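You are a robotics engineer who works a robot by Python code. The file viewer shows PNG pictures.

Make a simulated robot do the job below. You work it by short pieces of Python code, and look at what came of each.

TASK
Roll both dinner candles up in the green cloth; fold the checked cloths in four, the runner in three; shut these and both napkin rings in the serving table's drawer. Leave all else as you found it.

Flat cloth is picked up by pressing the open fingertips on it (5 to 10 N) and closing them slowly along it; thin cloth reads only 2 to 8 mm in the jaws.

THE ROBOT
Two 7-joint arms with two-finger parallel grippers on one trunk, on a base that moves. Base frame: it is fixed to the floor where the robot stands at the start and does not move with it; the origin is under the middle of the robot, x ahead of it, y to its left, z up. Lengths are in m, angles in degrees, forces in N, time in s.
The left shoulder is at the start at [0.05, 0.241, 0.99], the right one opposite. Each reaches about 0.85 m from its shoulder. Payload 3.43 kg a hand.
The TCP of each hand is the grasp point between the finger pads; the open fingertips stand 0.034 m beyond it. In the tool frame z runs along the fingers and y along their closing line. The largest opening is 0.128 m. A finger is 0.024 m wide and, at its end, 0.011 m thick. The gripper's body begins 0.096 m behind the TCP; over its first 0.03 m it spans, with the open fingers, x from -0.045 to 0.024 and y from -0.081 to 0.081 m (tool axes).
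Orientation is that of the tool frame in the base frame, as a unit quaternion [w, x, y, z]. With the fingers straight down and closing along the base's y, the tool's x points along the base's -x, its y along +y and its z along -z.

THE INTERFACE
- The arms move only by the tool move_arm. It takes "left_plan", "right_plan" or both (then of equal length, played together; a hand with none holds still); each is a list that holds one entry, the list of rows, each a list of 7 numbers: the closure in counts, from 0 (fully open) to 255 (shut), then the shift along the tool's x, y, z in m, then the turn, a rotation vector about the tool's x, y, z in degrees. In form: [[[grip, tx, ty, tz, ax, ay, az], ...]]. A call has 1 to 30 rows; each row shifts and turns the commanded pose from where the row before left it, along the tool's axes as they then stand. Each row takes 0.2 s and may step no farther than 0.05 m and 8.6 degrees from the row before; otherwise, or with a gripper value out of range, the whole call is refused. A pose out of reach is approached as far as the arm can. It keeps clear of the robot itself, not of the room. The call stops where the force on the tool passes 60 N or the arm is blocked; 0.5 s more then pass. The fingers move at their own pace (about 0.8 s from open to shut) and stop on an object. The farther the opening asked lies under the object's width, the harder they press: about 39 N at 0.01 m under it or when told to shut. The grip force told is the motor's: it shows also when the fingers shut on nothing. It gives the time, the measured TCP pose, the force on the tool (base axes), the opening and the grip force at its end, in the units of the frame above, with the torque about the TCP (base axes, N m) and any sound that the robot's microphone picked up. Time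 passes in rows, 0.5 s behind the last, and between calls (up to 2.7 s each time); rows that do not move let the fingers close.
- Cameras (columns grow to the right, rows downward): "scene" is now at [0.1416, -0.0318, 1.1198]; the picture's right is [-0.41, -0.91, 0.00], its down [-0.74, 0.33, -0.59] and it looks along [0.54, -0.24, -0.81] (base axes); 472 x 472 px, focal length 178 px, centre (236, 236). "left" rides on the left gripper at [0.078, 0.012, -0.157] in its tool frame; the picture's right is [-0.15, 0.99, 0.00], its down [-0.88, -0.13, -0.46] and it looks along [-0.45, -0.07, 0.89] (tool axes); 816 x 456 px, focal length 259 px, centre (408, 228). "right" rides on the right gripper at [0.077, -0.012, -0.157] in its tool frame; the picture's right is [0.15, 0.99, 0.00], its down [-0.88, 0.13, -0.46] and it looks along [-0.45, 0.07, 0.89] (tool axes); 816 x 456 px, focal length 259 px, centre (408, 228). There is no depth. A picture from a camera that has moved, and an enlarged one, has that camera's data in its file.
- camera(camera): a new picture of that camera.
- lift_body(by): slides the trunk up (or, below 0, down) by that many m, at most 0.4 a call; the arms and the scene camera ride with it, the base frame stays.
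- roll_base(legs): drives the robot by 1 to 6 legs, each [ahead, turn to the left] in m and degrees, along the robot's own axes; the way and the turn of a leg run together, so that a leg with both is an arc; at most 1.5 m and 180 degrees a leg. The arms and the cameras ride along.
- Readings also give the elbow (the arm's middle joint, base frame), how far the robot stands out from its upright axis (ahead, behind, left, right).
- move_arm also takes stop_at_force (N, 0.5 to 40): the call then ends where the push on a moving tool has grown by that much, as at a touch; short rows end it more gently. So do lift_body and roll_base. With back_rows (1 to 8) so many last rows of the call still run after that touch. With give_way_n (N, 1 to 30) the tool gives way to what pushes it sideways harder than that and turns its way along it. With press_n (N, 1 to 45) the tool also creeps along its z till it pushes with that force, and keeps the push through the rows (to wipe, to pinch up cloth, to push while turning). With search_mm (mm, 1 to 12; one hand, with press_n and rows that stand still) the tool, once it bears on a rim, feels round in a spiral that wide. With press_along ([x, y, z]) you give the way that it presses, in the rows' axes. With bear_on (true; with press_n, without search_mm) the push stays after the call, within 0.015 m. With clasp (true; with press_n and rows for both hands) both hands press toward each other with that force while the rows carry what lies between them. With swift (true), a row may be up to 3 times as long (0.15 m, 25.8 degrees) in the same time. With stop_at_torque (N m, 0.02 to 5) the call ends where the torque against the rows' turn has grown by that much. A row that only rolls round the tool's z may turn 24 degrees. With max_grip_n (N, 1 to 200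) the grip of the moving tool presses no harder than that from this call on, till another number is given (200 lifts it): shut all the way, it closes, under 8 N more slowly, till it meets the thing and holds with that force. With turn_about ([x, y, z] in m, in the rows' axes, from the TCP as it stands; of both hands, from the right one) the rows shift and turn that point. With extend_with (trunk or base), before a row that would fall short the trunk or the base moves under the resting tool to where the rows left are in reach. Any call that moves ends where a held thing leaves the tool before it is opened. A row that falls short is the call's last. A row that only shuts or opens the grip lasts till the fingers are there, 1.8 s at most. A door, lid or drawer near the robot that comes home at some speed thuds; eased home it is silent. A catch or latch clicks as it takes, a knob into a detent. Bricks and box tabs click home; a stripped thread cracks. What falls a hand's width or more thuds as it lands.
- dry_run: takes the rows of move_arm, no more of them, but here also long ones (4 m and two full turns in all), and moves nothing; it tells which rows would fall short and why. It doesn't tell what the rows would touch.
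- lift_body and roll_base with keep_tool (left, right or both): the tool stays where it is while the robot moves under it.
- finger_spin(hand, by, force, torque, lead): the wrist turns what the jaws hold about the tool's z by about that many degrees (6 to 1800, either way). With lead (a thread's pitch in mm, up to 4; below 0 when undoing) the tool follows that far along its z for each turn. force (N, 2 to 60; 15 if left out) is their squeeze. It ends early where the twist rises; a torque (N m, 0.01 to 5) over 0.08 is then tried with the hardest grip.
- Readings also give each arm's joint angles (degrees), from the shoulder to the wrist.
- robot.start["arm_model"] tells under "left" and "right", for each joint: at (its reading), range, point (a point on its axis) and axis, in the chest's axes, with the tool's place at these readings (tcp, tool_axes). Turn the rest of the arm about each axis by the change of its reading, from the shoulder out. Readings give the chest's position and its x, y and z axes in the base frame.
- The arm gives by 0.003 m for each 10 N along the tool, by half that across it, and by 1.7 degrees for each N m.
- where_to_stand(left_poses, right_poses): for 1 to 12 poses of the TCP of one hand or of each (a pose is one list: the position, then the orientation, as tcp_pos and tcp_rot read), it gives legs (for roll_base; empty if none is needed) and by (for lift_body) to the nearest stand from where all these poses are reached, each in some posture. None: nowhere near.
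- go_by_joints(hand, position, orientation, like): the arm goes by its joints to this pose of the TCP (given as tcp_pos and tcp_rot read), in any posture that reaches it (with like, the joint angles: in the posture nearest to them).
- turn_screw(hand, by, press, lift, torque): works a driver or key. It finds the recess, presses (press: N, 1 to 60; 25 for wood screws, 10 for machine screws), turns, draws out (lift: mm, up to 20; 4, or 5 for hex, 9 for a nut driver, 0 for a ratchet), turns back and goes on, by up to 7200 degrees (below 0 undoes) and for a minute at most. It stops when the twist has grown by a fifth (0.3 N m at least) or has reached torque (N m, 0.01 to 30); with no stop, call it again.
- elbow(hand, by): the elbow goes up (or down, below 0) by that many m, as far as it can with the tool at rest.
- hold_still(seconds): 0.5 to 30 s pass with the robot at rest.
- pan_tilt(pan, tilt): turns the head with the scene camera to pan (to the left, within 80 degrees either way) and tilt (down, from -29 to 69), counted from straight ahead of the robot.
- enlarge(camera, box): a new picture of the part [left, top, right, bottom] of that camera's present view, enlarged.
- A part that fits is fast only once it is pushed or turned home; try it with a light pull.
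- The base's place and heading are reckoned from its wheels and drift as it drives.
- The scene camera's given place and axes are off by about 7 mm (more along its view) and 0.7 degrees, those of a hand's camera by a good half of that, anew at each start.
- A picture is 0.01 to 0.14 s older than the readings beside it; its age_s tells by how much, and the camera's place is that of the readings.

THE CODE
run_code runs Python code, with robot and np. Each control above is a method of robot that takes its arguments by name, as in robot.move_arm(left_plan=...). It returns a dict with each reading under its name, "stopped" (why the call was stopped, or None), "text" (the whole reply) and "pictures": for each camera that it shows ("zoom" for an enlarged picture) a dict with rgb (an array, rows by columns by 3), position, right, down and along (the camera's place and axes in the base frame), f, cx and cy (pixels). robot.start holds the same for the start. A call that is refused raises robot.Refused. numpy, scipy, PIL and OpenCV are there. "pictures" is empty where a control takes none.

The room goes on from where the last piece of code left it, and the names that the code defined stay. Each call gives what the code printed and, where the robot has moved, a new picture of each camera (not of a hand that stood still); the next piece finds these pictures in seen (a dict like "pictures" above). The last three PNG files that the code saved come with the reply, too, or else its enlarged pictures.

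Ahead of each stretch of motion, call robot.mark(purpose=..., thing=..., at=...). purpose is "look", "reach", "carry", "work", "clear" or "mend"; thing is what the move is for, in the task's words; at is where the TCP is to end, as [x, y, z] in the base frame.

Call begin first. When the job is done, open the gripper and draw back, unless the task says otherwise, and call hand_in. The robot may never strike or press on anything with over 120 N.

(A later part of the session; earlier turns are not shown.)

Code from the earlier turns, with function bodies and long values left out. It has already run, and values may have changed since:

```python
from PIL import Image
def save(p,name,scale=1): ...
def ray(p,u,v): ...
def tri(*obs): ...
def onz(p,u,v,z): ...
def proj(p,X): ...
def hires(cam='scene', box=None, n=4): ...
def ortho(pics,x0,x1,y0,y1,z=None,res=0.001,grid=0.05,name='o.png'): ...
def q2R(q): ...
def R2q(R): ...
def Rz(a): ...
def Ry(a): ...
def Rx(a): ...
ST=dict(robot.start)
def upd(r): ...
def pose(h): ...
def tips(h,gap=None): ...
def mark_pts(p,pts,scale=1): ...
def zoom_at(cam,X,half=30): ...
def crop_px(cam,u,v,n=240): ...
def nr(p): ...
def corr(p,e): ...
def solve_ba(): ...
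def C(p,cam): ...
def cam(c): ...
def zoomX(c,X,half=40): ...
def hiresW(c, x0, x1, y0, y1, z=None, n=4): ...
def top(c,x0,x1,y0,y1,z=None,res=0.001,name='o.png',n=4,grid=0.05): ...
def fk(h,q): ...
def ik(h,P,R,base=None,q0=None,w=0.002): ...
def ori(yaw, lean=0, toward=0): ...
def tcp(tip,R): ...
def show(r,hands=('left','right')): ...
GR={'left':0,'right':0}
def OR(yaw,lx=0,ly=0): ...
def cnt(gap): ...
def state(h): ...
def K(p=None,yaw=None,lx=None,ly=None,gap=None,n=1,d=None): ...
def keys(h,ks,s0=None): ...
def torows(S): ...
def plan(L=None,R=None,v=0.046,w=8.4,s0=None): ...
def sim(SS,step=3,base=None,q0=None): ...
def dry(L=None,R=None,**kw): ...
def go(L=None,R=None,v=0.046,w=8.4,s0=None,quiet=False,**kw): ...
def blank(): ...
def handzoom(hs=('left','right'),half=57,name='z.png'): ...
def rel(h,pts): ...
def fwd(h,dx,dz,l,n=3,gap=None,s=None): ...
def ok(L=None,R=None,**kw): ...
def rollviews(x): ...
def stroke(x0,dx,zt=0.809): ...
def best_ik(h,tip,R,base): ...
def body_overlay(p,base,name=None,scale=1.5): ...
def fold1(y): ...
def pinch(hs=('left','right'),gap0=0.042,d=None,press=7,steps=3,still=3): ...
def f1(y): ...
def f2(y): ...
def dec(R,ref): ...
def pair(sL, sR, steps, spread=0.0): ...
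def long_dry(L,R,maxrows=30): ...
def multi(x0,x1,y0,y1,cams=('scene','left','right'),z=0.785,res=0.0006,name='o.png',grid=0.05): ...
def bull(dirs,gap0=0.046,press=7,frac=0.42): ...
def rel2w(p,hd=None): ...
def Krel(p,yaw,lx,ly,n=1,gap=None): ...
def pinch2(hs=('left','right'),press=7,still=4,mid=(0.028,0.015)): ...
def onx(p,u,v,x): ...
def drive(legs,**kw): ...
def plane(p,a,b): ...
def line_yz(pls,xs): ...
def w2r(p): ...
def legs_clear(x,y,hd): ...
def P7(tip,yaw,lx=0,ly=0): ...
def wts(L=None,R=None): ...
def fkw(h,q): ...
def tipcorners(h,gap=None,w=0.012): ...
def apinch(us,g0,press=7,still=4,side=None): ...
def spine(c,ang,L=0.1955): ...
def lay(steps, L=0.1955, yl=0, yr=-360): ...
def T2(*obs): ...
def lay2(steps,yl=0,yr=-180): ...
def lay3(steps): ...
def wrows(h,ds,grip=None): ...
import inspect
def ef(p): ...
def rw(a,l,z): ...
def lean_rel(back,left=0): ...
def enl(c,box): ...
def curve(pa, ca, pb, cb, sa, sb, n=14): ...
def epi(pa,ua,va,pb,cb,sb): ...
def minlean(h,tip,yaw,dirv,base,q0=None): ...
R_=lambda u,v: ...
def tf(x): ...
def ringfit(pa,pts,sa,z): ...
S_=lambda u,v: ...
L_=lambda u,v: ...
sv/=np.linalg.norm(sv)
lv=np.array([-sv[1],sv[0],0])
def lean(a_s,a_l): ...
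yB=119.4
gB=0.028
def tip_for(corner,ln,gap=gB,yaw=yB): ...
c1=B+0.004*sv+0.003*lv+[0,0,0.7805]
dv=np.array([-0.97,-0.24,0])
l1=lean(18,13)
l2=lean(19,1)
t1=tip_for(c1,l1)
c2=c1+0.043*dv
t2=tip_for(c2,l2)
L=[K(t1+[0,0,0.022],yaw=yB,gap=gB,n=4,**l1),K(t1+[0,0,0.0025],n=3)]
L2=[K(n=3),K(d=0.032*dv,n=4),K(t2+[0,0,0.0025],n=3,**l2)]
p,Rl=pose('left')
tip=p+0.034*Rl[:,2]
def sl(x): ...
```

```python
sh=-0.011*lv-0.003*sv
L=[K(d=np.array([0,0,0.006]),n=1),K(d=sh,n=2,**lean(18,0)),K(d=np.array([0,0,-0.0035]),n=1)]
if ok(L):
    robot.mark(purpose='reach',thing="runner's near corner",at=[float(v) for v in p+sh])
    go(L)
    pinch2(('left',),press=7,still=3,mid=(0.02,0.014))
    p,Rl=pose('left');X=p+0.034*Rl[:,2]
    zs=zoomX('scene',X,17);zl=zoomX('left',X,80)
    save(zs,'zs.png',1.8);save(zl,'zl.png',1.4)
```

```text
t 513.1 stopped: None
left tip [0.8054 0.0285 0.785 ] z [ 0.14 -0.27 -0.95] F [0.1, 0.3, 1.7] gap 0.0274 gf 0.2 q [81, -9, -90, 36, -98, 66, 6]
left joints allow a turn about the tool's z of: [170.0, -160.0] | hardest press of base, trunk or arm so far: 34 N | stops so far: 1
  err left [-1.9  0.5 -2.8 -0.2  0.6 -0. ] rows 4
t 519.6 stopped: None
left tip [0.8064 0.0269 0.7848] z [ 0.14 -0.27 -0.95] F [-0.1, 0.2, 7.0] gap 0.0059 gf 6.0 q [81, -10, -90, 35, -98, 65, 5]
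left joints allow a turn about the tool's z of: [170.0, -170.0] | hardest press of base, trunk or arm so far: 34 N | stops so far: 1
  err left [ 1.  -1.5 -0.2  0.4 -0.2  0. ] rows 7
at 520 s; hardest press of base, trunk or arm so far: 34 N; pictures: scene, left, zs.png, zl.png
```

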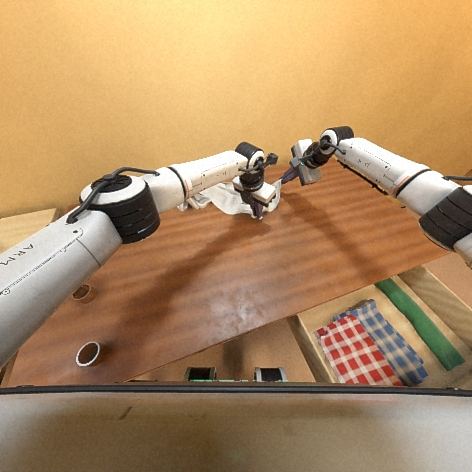

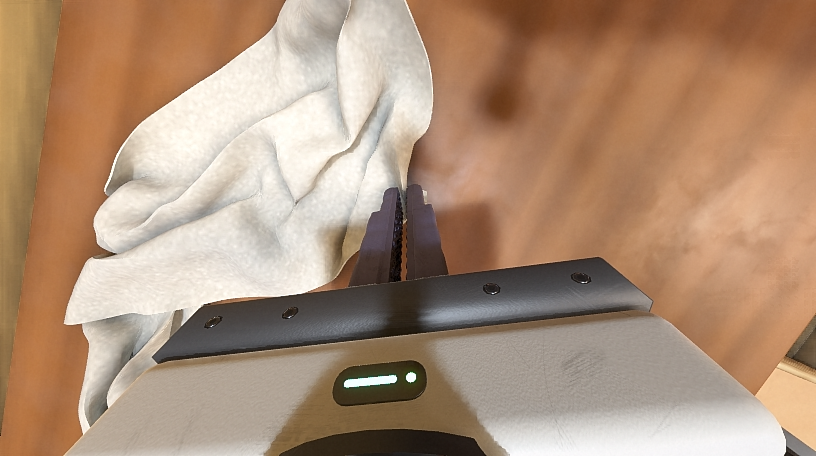

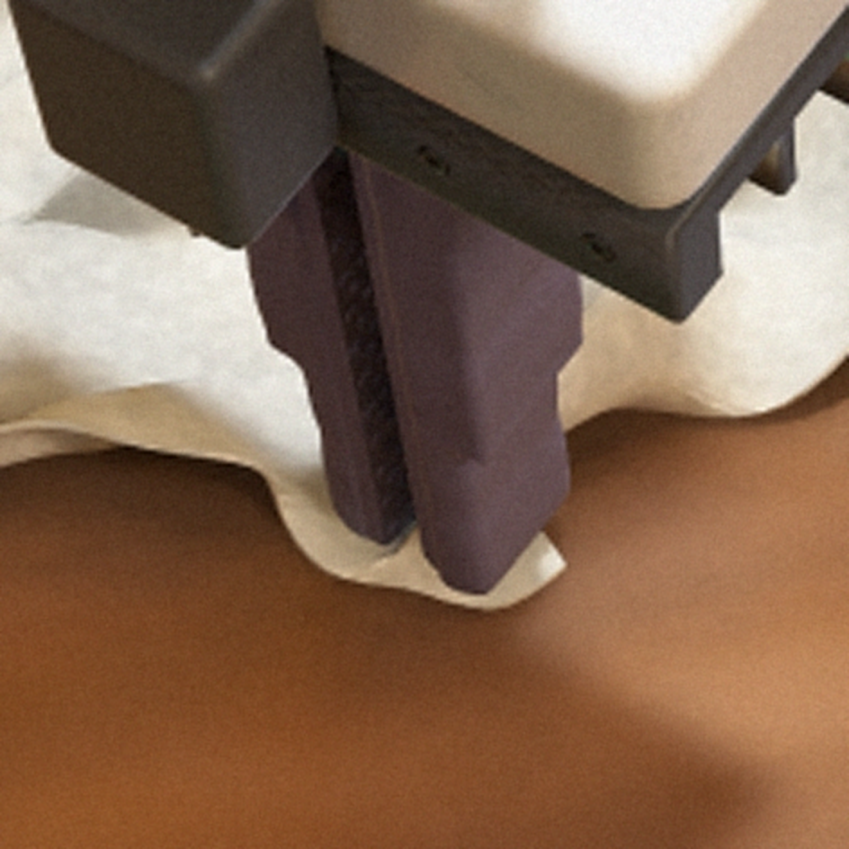

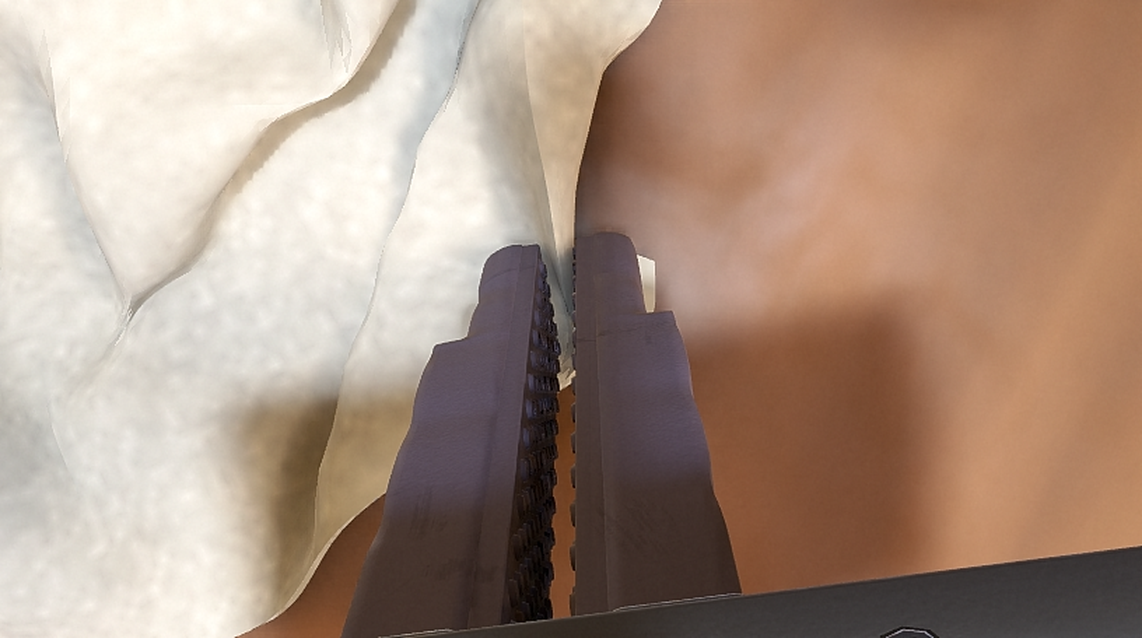

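```python
print(ST['text']); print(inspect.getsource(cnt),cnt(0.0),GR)
```

```text
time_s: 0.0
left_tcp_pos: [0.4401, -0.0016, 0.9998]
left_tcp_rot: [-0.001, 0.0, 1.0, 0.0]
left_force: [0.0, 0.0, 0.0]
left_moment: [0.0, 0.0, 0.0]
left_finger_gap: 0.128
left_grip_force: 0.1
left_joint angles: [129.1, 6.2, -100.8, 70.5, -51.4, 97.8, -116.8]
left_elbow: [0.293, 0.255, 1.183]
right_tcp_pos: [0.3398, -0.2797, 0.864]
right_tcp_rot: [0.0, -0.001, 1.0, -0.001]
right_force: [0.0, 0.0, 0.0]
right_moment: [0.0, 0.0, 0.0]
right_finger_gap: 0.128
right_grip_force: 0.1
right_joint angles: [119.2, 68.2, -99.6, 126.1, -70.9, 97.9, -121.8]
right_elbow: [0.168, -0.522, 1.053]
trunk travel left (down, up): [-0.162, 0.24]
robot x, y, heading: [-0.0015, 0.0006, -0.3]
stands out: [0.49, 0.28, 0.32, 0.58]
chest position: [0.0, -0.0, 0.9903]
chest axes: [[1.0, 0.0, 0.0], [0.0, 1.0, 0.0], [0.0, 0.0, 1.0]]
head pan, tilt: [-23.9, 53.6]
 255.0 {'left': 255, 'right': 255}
at 520 s; hardest press of base, trunk or arm so far: 34 N; pictures: none, as the robot has not moved
```

```python
hd=ST['robot x, y, heading'][2];ang=hd+90
L,R=lay2([((0.835,-0.025,0.88),ang+25,0.195,22,10,5,5),((0.80,0.05,1.0),ang+5,0.208,32,6,0,6)])
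L=[K(n=2)]+L;R=[K(n=2)]+R
print(L,R)
if ok(L,R):
    robot.mark(purpose='work',thing='runner',at=[0.78,0.05,1.03])
    r=go(L,R,max_grip_n=200)
    print(r['text'][-600:])
    zs=zoomX('scene',(0.85,0.08,0.88),75);save(zs,'zs.png',2.2)
```

```text
[{'p': None, 'yaw': None, 'lx': None, 'ly': None, 'gap': None, 'n': 2, 'd': None}, {'p': array([0.82751989, 0.07221264, 0.88      ]), 'yaw': np.float64(92.45143536044212), 'lx': np.float64(-22.493744338924394), 'ly': np.float64(8.547412644433017), 'gap': None, 'n': 5, 'd': None}, {'p': array([0.82796766, 0.15016891, 1.        ]), 'yaw': np.float64(72.67808331501256), 'lx': np.float64(-29.003275072704906), 'ly': np.float64(14.662336373917498), 'gap': None, 'n': 6, 'd': None}] [{'p': None, 'yaw': None, 'lx': None, 'ly': None, 'gap': None, 'n': 2, 'd': None}, {'p': array([ 0.84248011, -0.12221264,  0.88      ]), 'yaw': np.float64(-84.62750454439372), 'lx': np.float64(-21.48516825339652), 'ly': np.float64(-6.793089675547761), 'gap': None, 'n': 5, 'd': None}, {'p': array([ 0.77203234, -0.05016891,  1.        ]), 'yaw': np.float64(-105.6), 'lx': np.float64(-30.821202137525063), 'ly': np.float64(8.6054342596885), 'gap': None, 'n': 6, 'd': None}]
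t 522.7 stopped: None
left tip [0.8283 0.1498 0.9958] z [ 0.48 -0.24 -0.85] F [0.2, 0.7, 1.0] gap 0.0022 gf 38.8 q [106, 20, -94, 88, -104, 77, -16]
right tip [ 0.7723 -0.0511  0.9996] z [ 0.51 -0.14 -0.85] F [-1.0, -1.5, -0.5] gap 0.0022 gf 6.1 q [94, 37, -78, 92, -110, 84, -40]
left joints allow a turn about the tool's z of: [150.0, -220.0] | right joints allow a turn about the tool's z of: [240.0, -130.0] | hardest press of base, trunk or arm so far: 34 N | stops so far: 1
  err left [ 0.4 -0.3 -4.2 -0.   0.2 -0.1] rows 13
  err right [ 0.3 -0.9 -0.4 -0.3 -0.1 -0.1] rows 13
t_grip_force: 6.1
right_joint angles: [94.5, 36.6, -78.1, 92.2, -110.4, 83.7, -40.0]
right_elbow: [0.388, -0.167, 1.153]
left joints allow a turn about the tool's z of: [150.0, -220.0]
right joints allow a turn about the tool's z of: [240.0, -130.0]
trunk travel left (down, up): [-0.3, 0.101]
robot x, y, heading: [0.2415, 0.3278, -20.6]
stands out: [0.64, 0.28, 0.39, 0.48]
chest position: [0.2418, 0.3255, 1.1283]
chest axes: [[0.9367, -0.3501, -0.0003], [0.3501, 0.9367, 0.0002], [0.0002, -0.0003, 1.0]]
head pan, tilt: [0.0, 51.9]
hardest press of base, trunk or arm so far: 34 N
stops so far: 1
at 524 s; hardest press of base, trunk or arm so far: 34 N; pictures: scene, right, left, zs.png
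```

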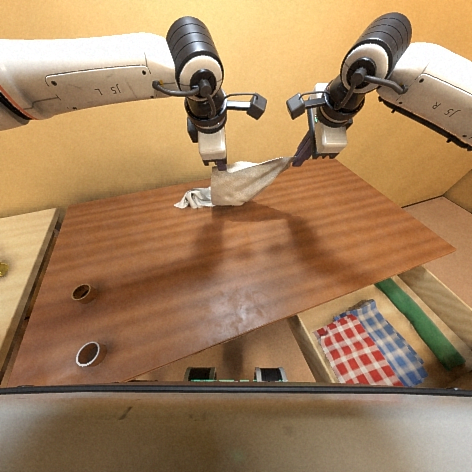

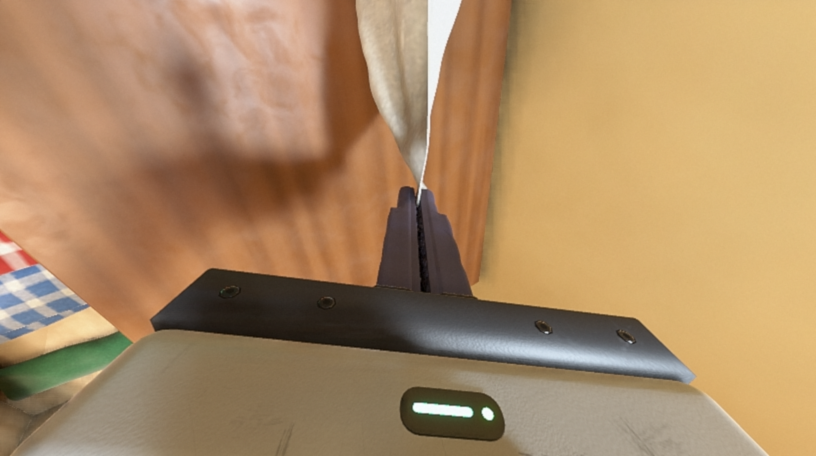

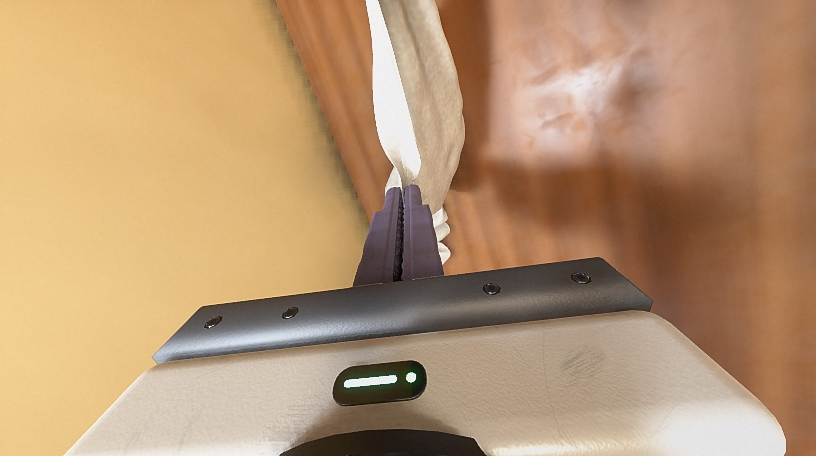

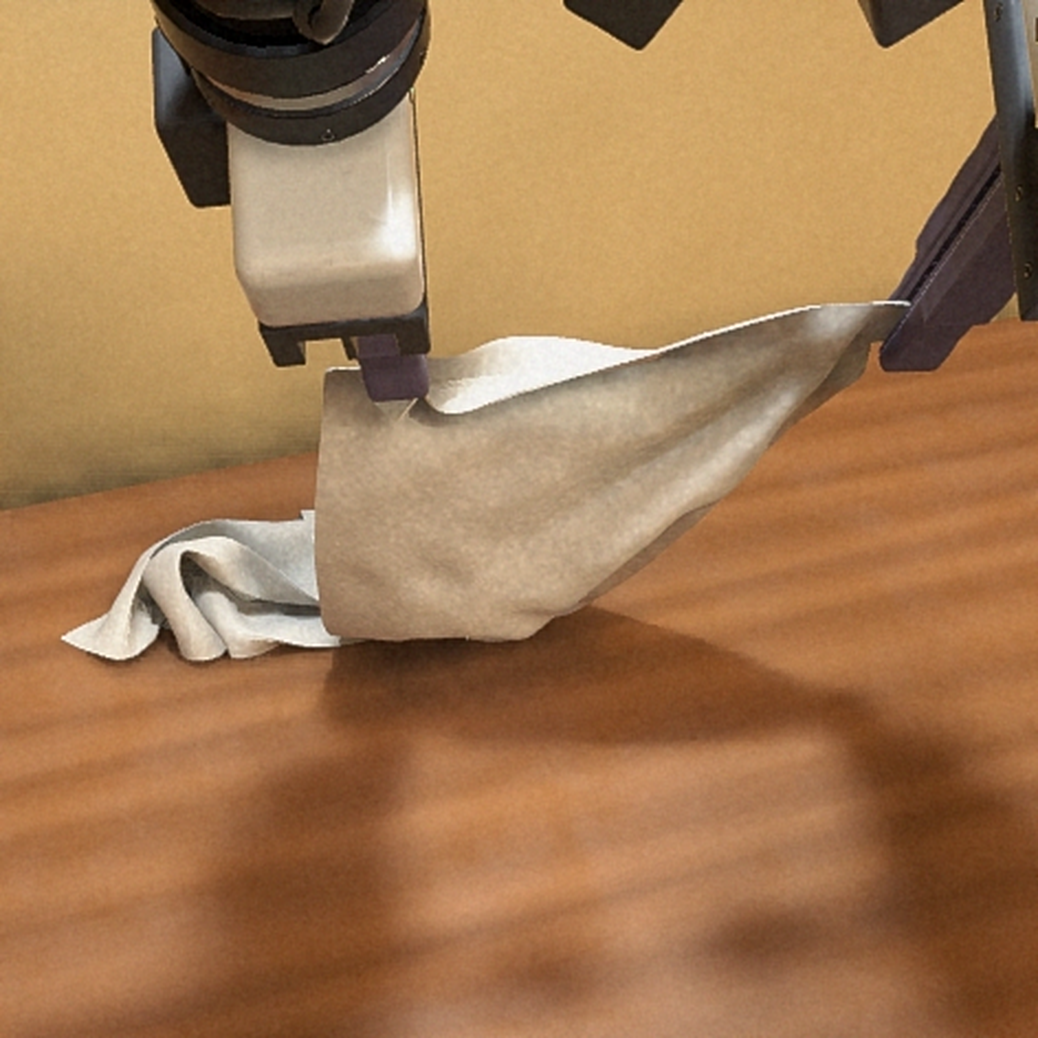

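```python
handzoom(half=50,name='z.png')
a=zoomX('scene',state('left')[:3],16);b=zoomX('scene',state('right')[:3],16)
Image.fromarray(np.hstack([a['rgb'],b['rgb']]).astype(np.uint8)).resize((1700,850),Image.LANCZOS).save('z2.png')
```

```text
at 524 s; hardest press of base, trunk or arm so far: 34 N; pictures: z.png, z2.png
```

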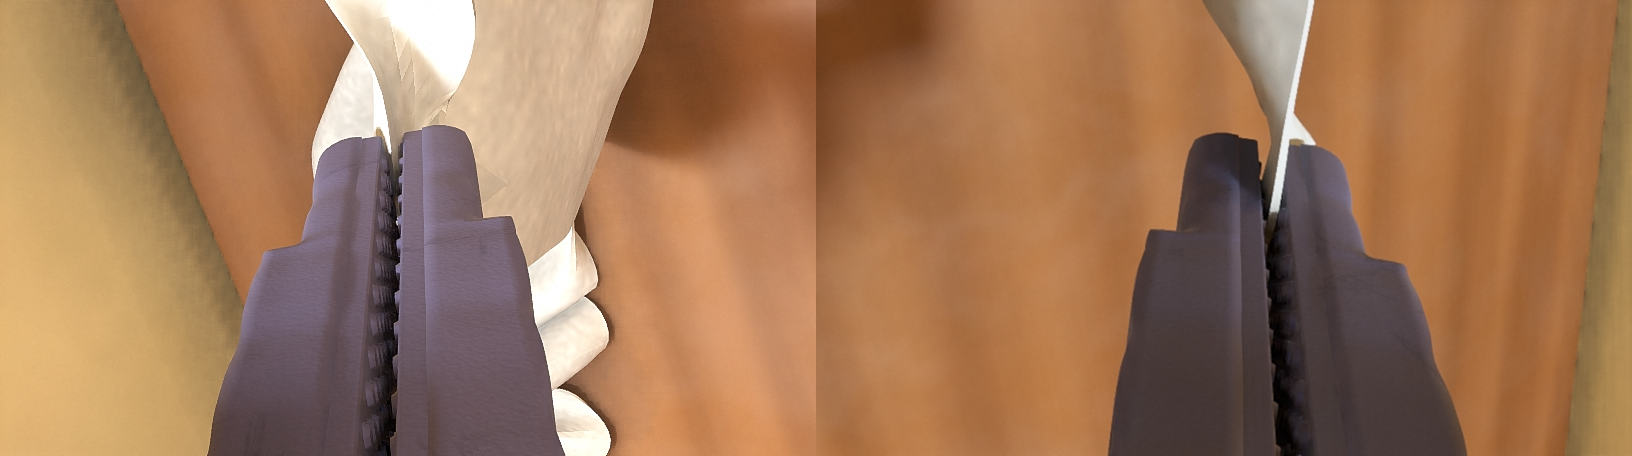

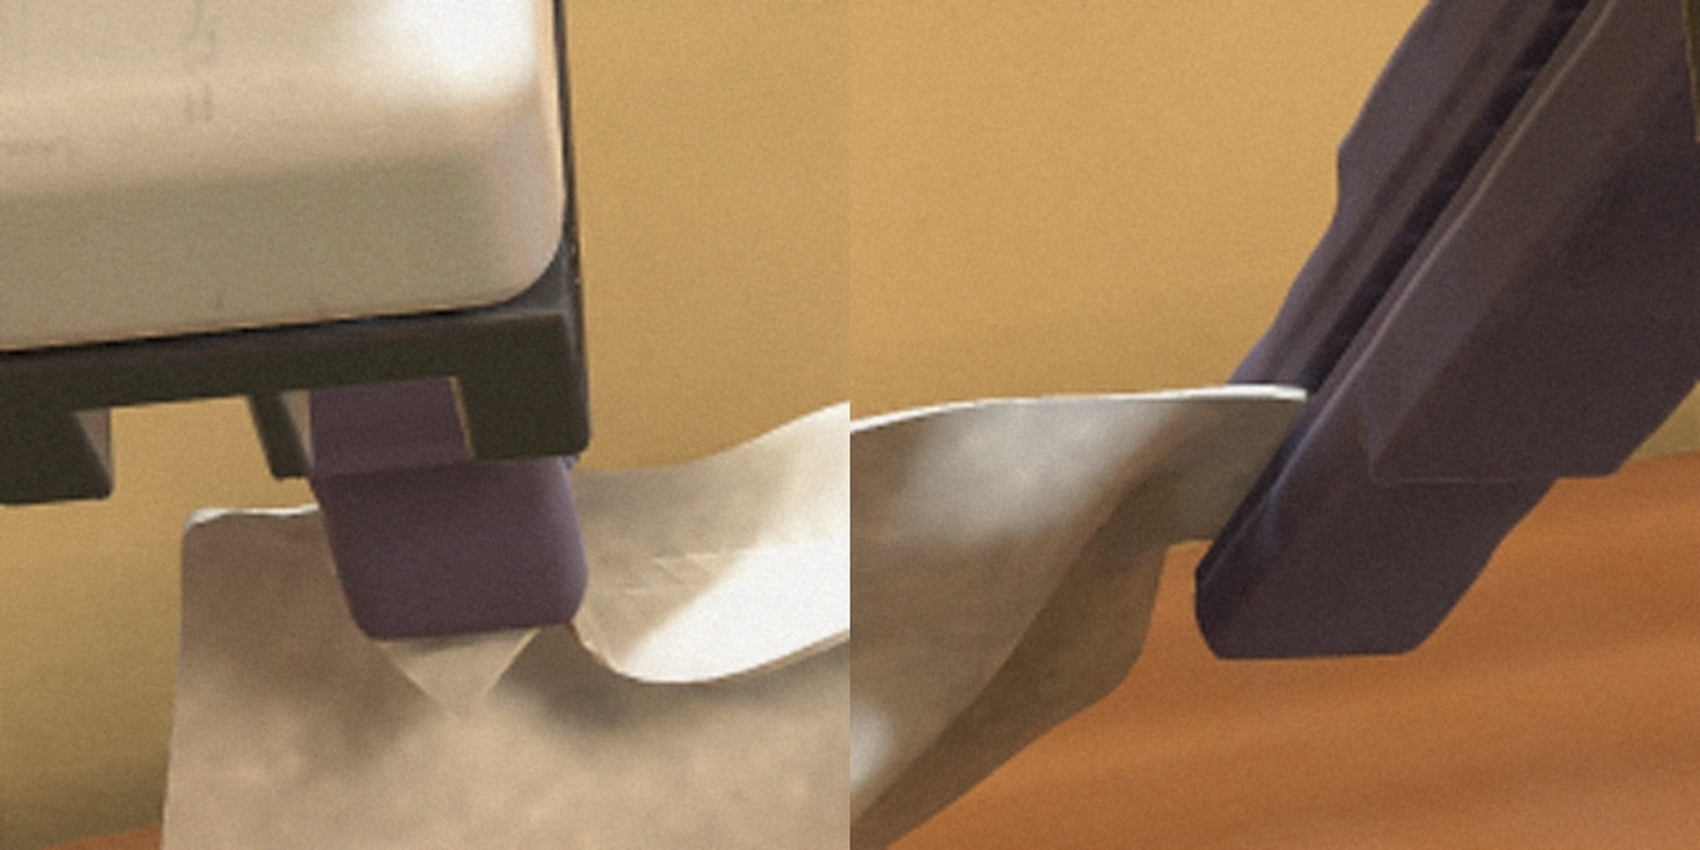

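```python
c0=rw(0.60,0.0,1.15);c1_=rw(0.60,0.0,1.33);c2_=rw(0.58,0.0,1.44)
L,R=lay2([(c0,ang,0.21,45,5,0,5),(c1_,ang,0.21,66,5,0,5),(c2_,ang,0.21,80,5,0,4)])
if ok(L,R):
    robot.mark(purpose='work',thing='runner',at=[float(v) for v in c2_])
    r=go(L,R)
    zs=cam('scene');save(zs,'zs.png',2.2)
```

```text
t 527.0 stopped: None
left tip [0.8206 0.2228 1.4394] z [ 0.89 -0.43 -0.17] F [0.1, 0.6, 1.6] gap 0.0022 gf 39.2 q [137, 30, -80, 91, -116, 78, -30]
right tip [0.7487 0.0271 1.4397] z [ 0.92 -0.35 -0.18] F [-1.0, -1.3, 1.4] gap 0.0022 gf 5.4 q [129, 23, -69, 88, -127, 90, -33]
left joints allow a turn about the tool's z of: [140.0, -230.0] | right joints allow a turn about the tool's z of: [230.0, -150.0] | hardest press of base, trunk or arm so far: 34 N | stops so far: 1
  err left [-0.8  0.8 -0.6 -0.2 -0.   0.3] rows 14
  err right [ 1.2  1.7 -0.3  0.4  0.2 -0. ] rows 14
at 528 s; hardest press of base, trunk or arm so far: 34 N; pictures: scene, right, left, zs.png
```

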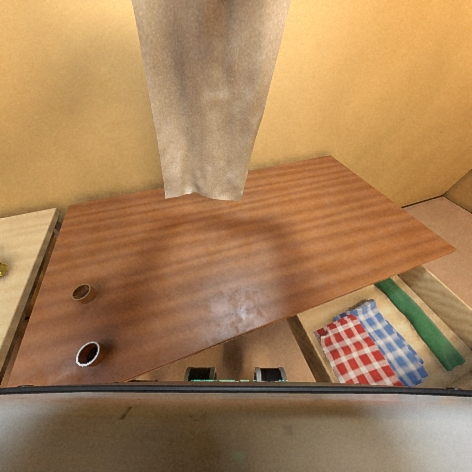

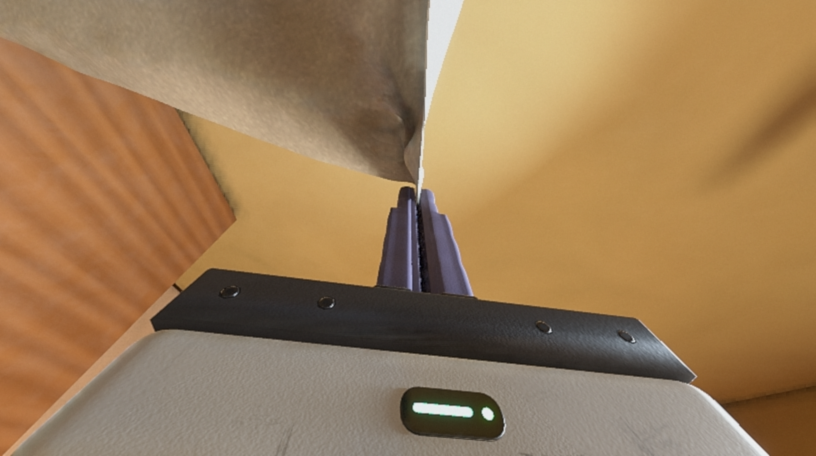

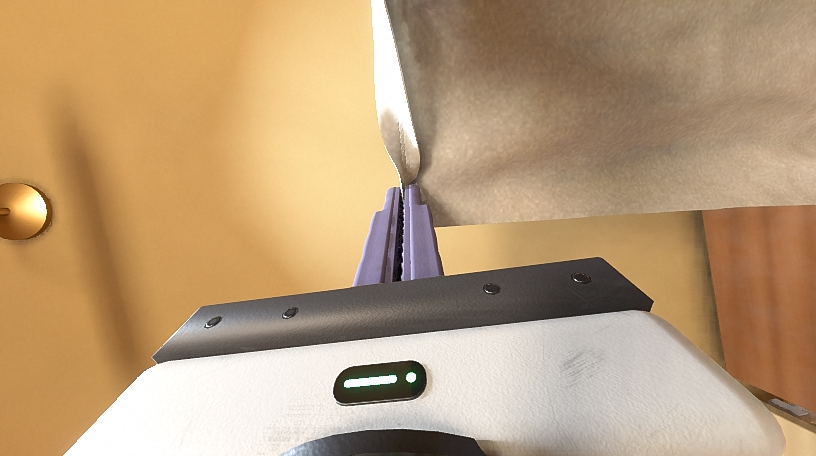

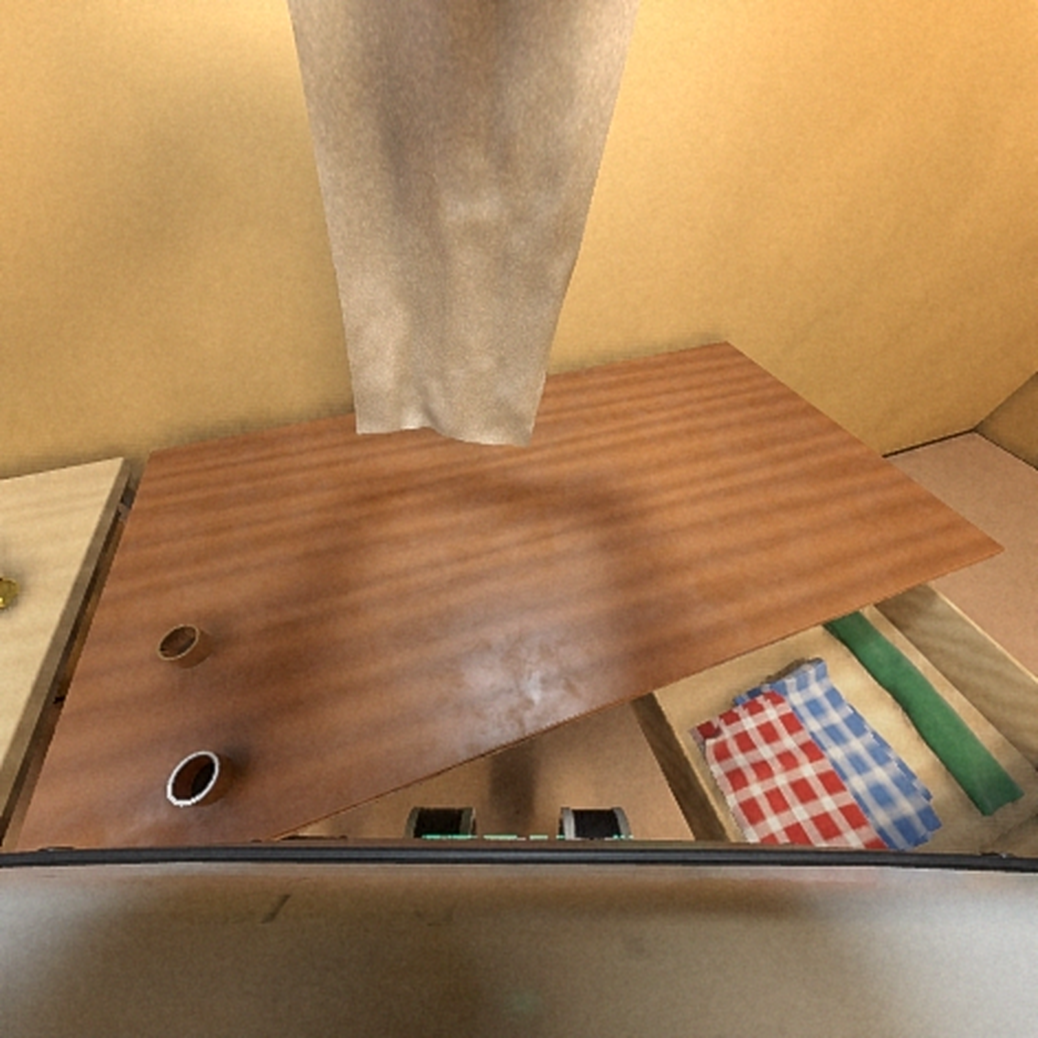

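```python
zs=cam('scene');save(zs,'zs.png',2.2)
z2=enl('scene',[140,110,320,290]);save(z2,'z2.png',2.2)
print(ST['time_s'])
```

```text
527.0
at 531 s; hardest press of base, trunk or arm so far: 34 N; pictures: zs.png, z2.png
```

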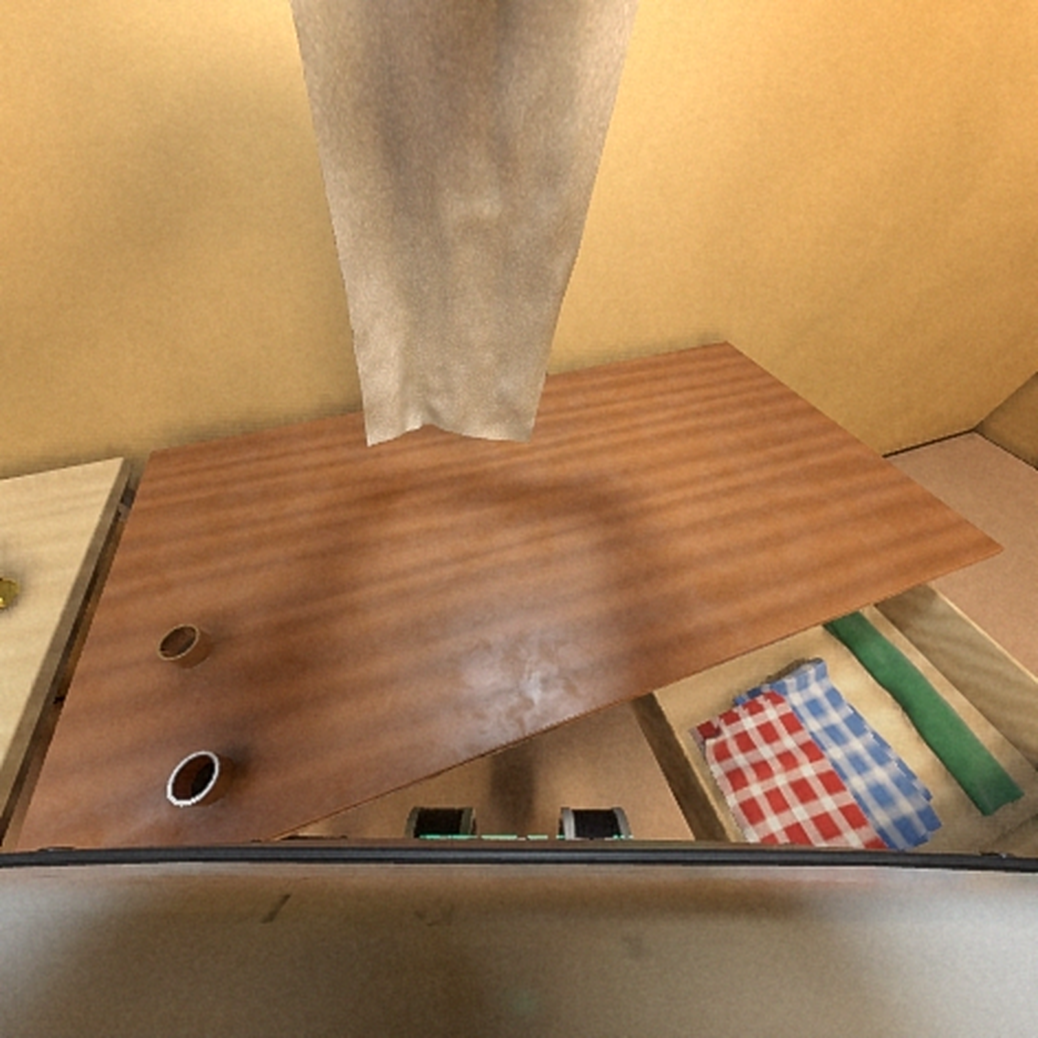

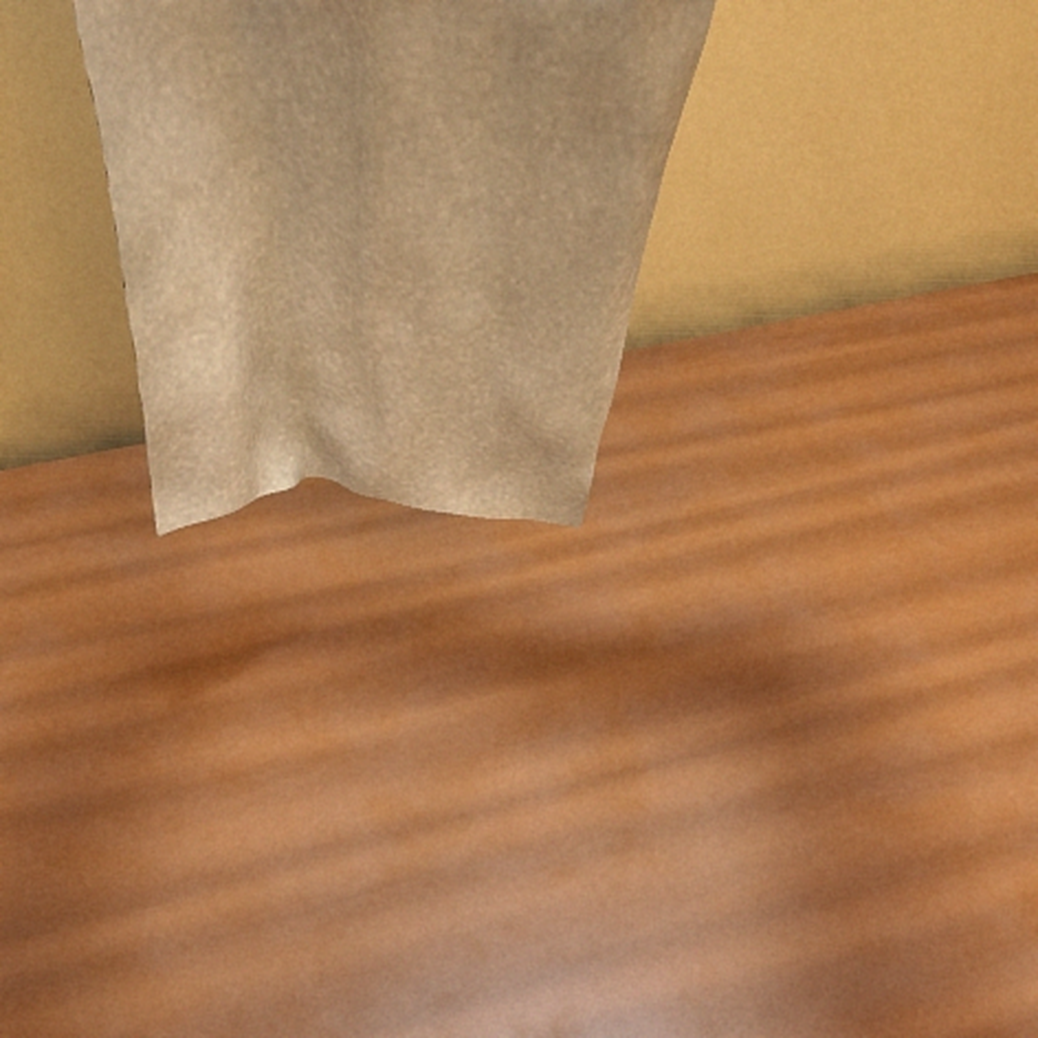

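```python
def onplane(p,u,v,ahead):
    o,d=ray(p,u,v);h=np.radians(ST['robot x, y, heading'][2]);n=np.array([np.cos(h),np.sin(h),0]);b=np.r_[ST['robot x, y, heading'][:2],0]
    return w2r(o+d*(ahead-(o-b)@n)/(d@n))
for a in(0.57,0.585,0.60):
    print(a,[onplane(z2,u/2.2,v/2.2,a) for u,v in((158,535),(315,477),(430,510),(583,526))],[onplane(zs,u/2.2,v/2.2,a) for u,v in((291,0),(638,0))])
print(w2r(state('left')),w2r(state('right')))
for h in('left','right'): save(cam(h),h+'.png',1.3)
```

```text
0.57 [array([0.57 , 0.211, 0.898]), array([0.57 , 0.121, 0.937]), array([0.57 , 0.065, 0.916]), array([ 0.57 , -0.015,  0.906])] [array([0.57 , 0.149, 1.273]), array([ 0.57 , -0.074,  1.273])]
0.585 [array([0.585, 0.219, 0.884]), array([0.585, 0.125, 0.925]), array([0.585, 0.067, 0.904]), array([ 0.585, -0.015,  0.893])] [array([0.585, 0.154, 1.273]), array([ 0.585, -0.077,  1.274])]
0.6 [array([0.6  , 0.226, 0.871]), array([0.6  , 0.129, 0.913]), array([0.6  , 0.069, 0.891]), array([ 0.6  , -0.016,  0.88 ])] [array([0.6  , 0.159, 1.273]), array([ 0.6  , -0.079,  1.274])]
[0.579 0.105 1.439] [ 0.581 -0.103  1.44 ]
at 531 s; hardest press of base, trunk or arm so far: 34 N; pictures: left.png, right.png
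```

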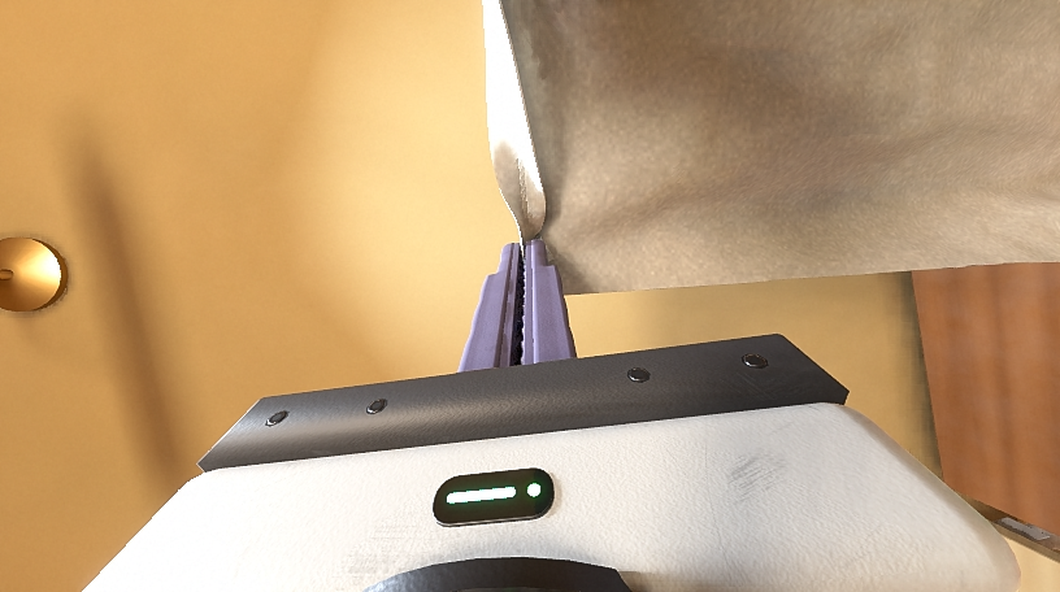

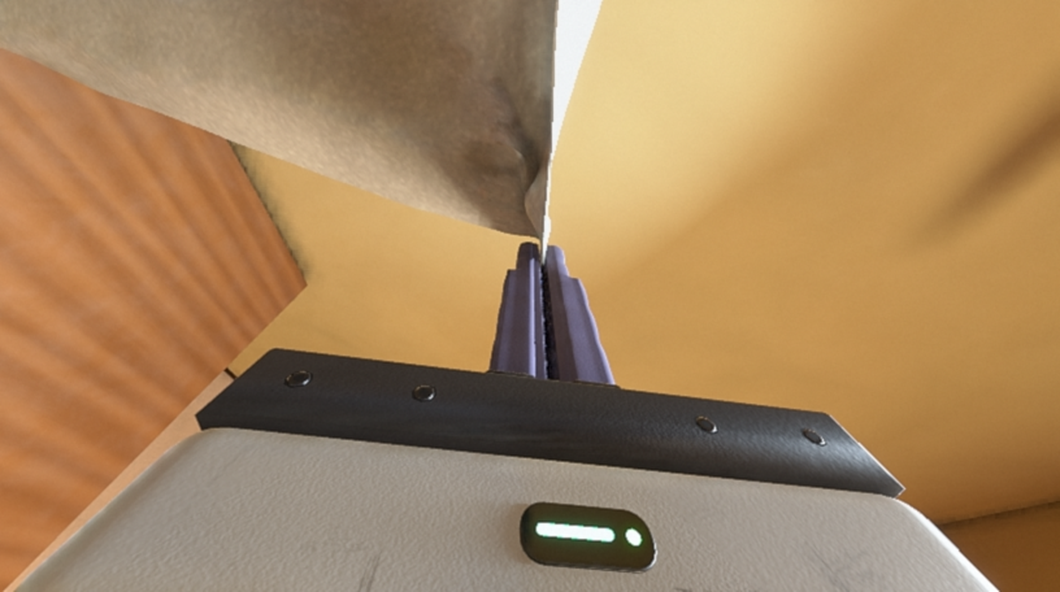

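```python
from scipy.optimize import minimize
def elast(th0,ds,fix_end=None,floor=lambda x:0*x,selfc=False):
    # unit bending length; th = segment angles from the laid end
    n=len(th0)
    def xy(th): return np.r_[0,np.cumsum(np.cos(th))*ds],np.r_[0,np.cumsum(np.sin(th))*ds]
    def f(th):
        x,z=xy(th);d=np.diff(th);E=0.5*(d@d)/ds+z.sum()*ds
        gz=np.full(n+1,ds);pen=np.minimum(z,0);E+=300*(pen@pen)*ds*10;gz+=600*pen*ds*10
        if fix_end is not None: e=z[-1]-fix_end;E+=200*e*e;gz[-1]+=400*e
        g=np.zeros(n);g[:-1]-=d/ds;g[1:]+=d/ds
        g+=np.cumsum(gz[::-1])[::-1][1:]*np.cos(th)*ds
        return E,g
    r=minimize(f,th0,jac=True,method='L-BFGS-B',options=dict(maxiter=20000,maxfun=40000));return xy(r.x)
ds=0.1
x,z=elast(np.r_[np.zeros(60),np.full(80,np.pi/2)],ds,fix_end=8.0);print('corner deficit',x[-1]+z[-1]-14,'liftoff',x[-1]-x[np.where(z>0.01)[0][0]])
x,z=elast(np.r_[np.zeros(60),np.linspace(0,np.pi,15),np.full(8,np.pi*1.1),np.full(57,np.pi)],ds);print('loop h',z.max(),'excess',14-(x.max()+x.max()-x[-1]))
print(ST['chest position'])
```

```text
corner deficit 0.8310734617783062 liftoff 1.551878739667523
loop h 0.90300610758276 excess 0.6827675454335314
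[0.2418, 0.3258, 1.1282]
at 531 s; hardest press of base, trunk or arm so far: 34 N; pictures: none, as the robot has not moved
```

```python
def two(c,a,ln,Lw=0.208,dz=0.03,dy=0.0,ol=3,orr=0,n=1):
    (kl,),(kr,)=lay2([(c,a,Lw,ln,ol,orr,n)])
    v=np.array([-np.sin(np.radians(a)),np.cos(np.radians(a)),0])
    kl['p']=kl['p']+np.array([0,0,-dz])+dy*v
    return kl,kr
def seq(*ks): return [k[0] for k in ks],[k[1] for k in ks]
cp=ST['chest position']
base=(cp[0],cp[1],-75.2,cp[2])
q={'left':ST['left_joint angles'],'right':ST['right_joint angles']}
for c,ln in(((0.286,-0.12,1.37),62),((0.286,-0.075,1.37),55),((0.288,-0.01,1.21),40),((0.288,-0.01,1.21),25),((0.282,-0.2,1.0),25),((0.288,-0.04,0.83),8),((0.28,-0.22,0.68),5)):
    ks=two(c,-2.7,ln)
    for h,k in zip(('left','right'),ks):
        R_m=OR(k['yaw'],k['lx'],k['ly']);qq,e,el=ik(h,tcp(k['p'],R_m),R_m,base,q[h]);q[h]=qq
        print(c,ln,h,qq.astype(int),e,el)
for a,ln in((0.45,62),(0.40,55),(0.40,45),(0.36,45)):
    L,R=seq(two(rw(a,-0.06,1.37),hd+72.5,ln,n=8));print(a,ln,ok(L,R))
```

```text
(0.286, -0.12, 1.37) 62 left [136  30 -73 102 -94  85 -29] 0.0 [0.67 0.19 1.33]
(0.286, -0.12, 1.37) 62 right [154  29 -82 101 -90 113 -10] 0.0 [-0.08  0.06  1.38]
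(0.286, -0.075, 1.37) 55 left [139  30 -70 100 -84  92 -30] 0.0 [0.67 0.2  1.34]
(0.286, -0.075, 1.37) 55 right [163  27 -87  96 -77 113 -10] 0.0 [-0.08  0.1   1.4 ]
(0.288, -0.01, 1.21) 40 left [133  37 -73 123 -75  90 -15] 0.0 [0.7  0.2  1.31]
(0.288, -0.01, 1.21) 40 right [160  32 -87 120 -57 104  14] 0.0 [-0.1   0.09  1.39]
(0.288, -0.01, 1.21) 25 left [131  31 -74 108 -65  98 -23] 0.0 [0.68 0.18 1.31]
(0.288, -0.01, 1.21) 25 right [154  33 -88 110 -51 107   7] 0.0 [-0.1   0.06  1.37]
(0.282, -0.2, 1.0) 25 left [106  21 -95  94 -94  73 -33] 0.0 [0.65 0.09 1.21]
(0.282, -0.2, 1.0) 25 right [ 127   41 -111  116  -88   82   -1] 0.0 [-0.11 -0.03  1.27]
(0.288, -0.04, 0.83) 8 left [  94   27 -106  115 -100   70  -18] 0.0 [0.68 0.1  1.14]
(0.288, -0.04, 0.83) 8 right [ 110   38 -117  135  -97   72   23] 0.0 [-0.09 -0.06  1.21]
(0.28, -0.22, 0.68) 5 left [  72   -3 -103   40  -93   63  -62] 0.0 [0.53 0.05 1.03]
(0.28, -0.22, 0.68) 5 right [  88   32 -121   87  -96   57  -14] 0.0 [-0.05 -0.08  1.11]
0.45 62 True
DRY [8] left hand would fall short: row 8 (row 8: the arm would meet the robot's body; short by 0.005 m and 1.0 degrees; the last pose is in reach with the trunk moved by -0.05 m; with extend_with the robot looks for a place from which the rows are in reach)
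0.4 55 False
0.4 45 True
0.36 45 True
at 531 s; hardest press of base, trunk or arm so far: 34 N; pictures: scene
```

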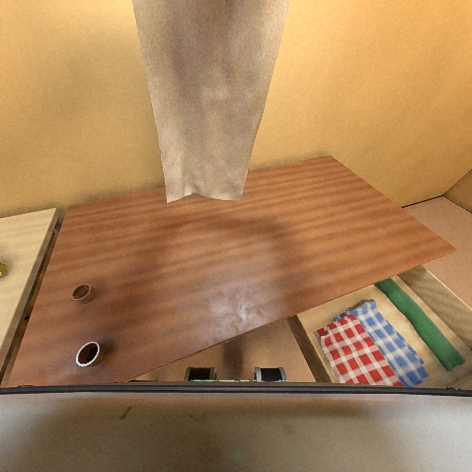

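```python
L,R=seq(two(rw(0.45,-0.07,1.375),hd+72.3,52,n=9))
if ok(L,R):
    robot.mark(purpose='carry',thing='runner',at=[0.286,-0.10,1.39])
    go(L,R)
    drive([[0,-54.0]])
    print(state('left').round(3),state('right').round(3))
    zs=cam('scene');save(zs,'zs.png',2.2)
```

```text
t 533.4 stopped: None
left tip [0.7026 0.1852 1.345 ] z [ 0.58 -0.53 -0.62] F [0.3, 0.0, 1.6] gap 0.0022 gf 38.9 q [136, 25, -72, 88, -86, 91, -38]
right tip [0.5739 0.022  1.3746] z [ 0.62 -0.48 -0.62] F [-1.2, 0.4, -1.0] gap 0.0022 gf 6.1 q [155, 26, -86, 89, -84, 113, -17]
left joints allow a turn about the tool's z of: [130.0, -210.0] | right joints allow a turn about the tool's z of: [190.0, -150.0] | hardest press of base, trunk or arm so far: 34 N | stops so far: 1
  err left [ 0.1 -0.4 -0.   0.   0.2 -0.1] rows 9
  err right [ 0.2 -0.3 -0.4  0.3 -0.3 -0.4] rows 9
t 536.8 stopped: None
hardest press of base, trunk or arm so far: 34 N | stops so far: 1
[0.2395, 0.3244, -74.9] [0.2416, 0.3257, 1.1285] [0.49, 0.28, 0.42, 0.42]
[ 3.9400e-01 -1.3200e-01  1.3450e+00 -4.3370e+00  6.2270e+00  5.1541e+01
  2.5500e+02] [ 1.85000e-01 -1.21000e-01  1.37500e+00 -1.83189e+02  2.75200e+00
  5.19260e+01  2.55000e+02]
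at 538 s; hardest press of base, trunk or arm so far: 34 N; pictures: scene, right, left, zs.png
```

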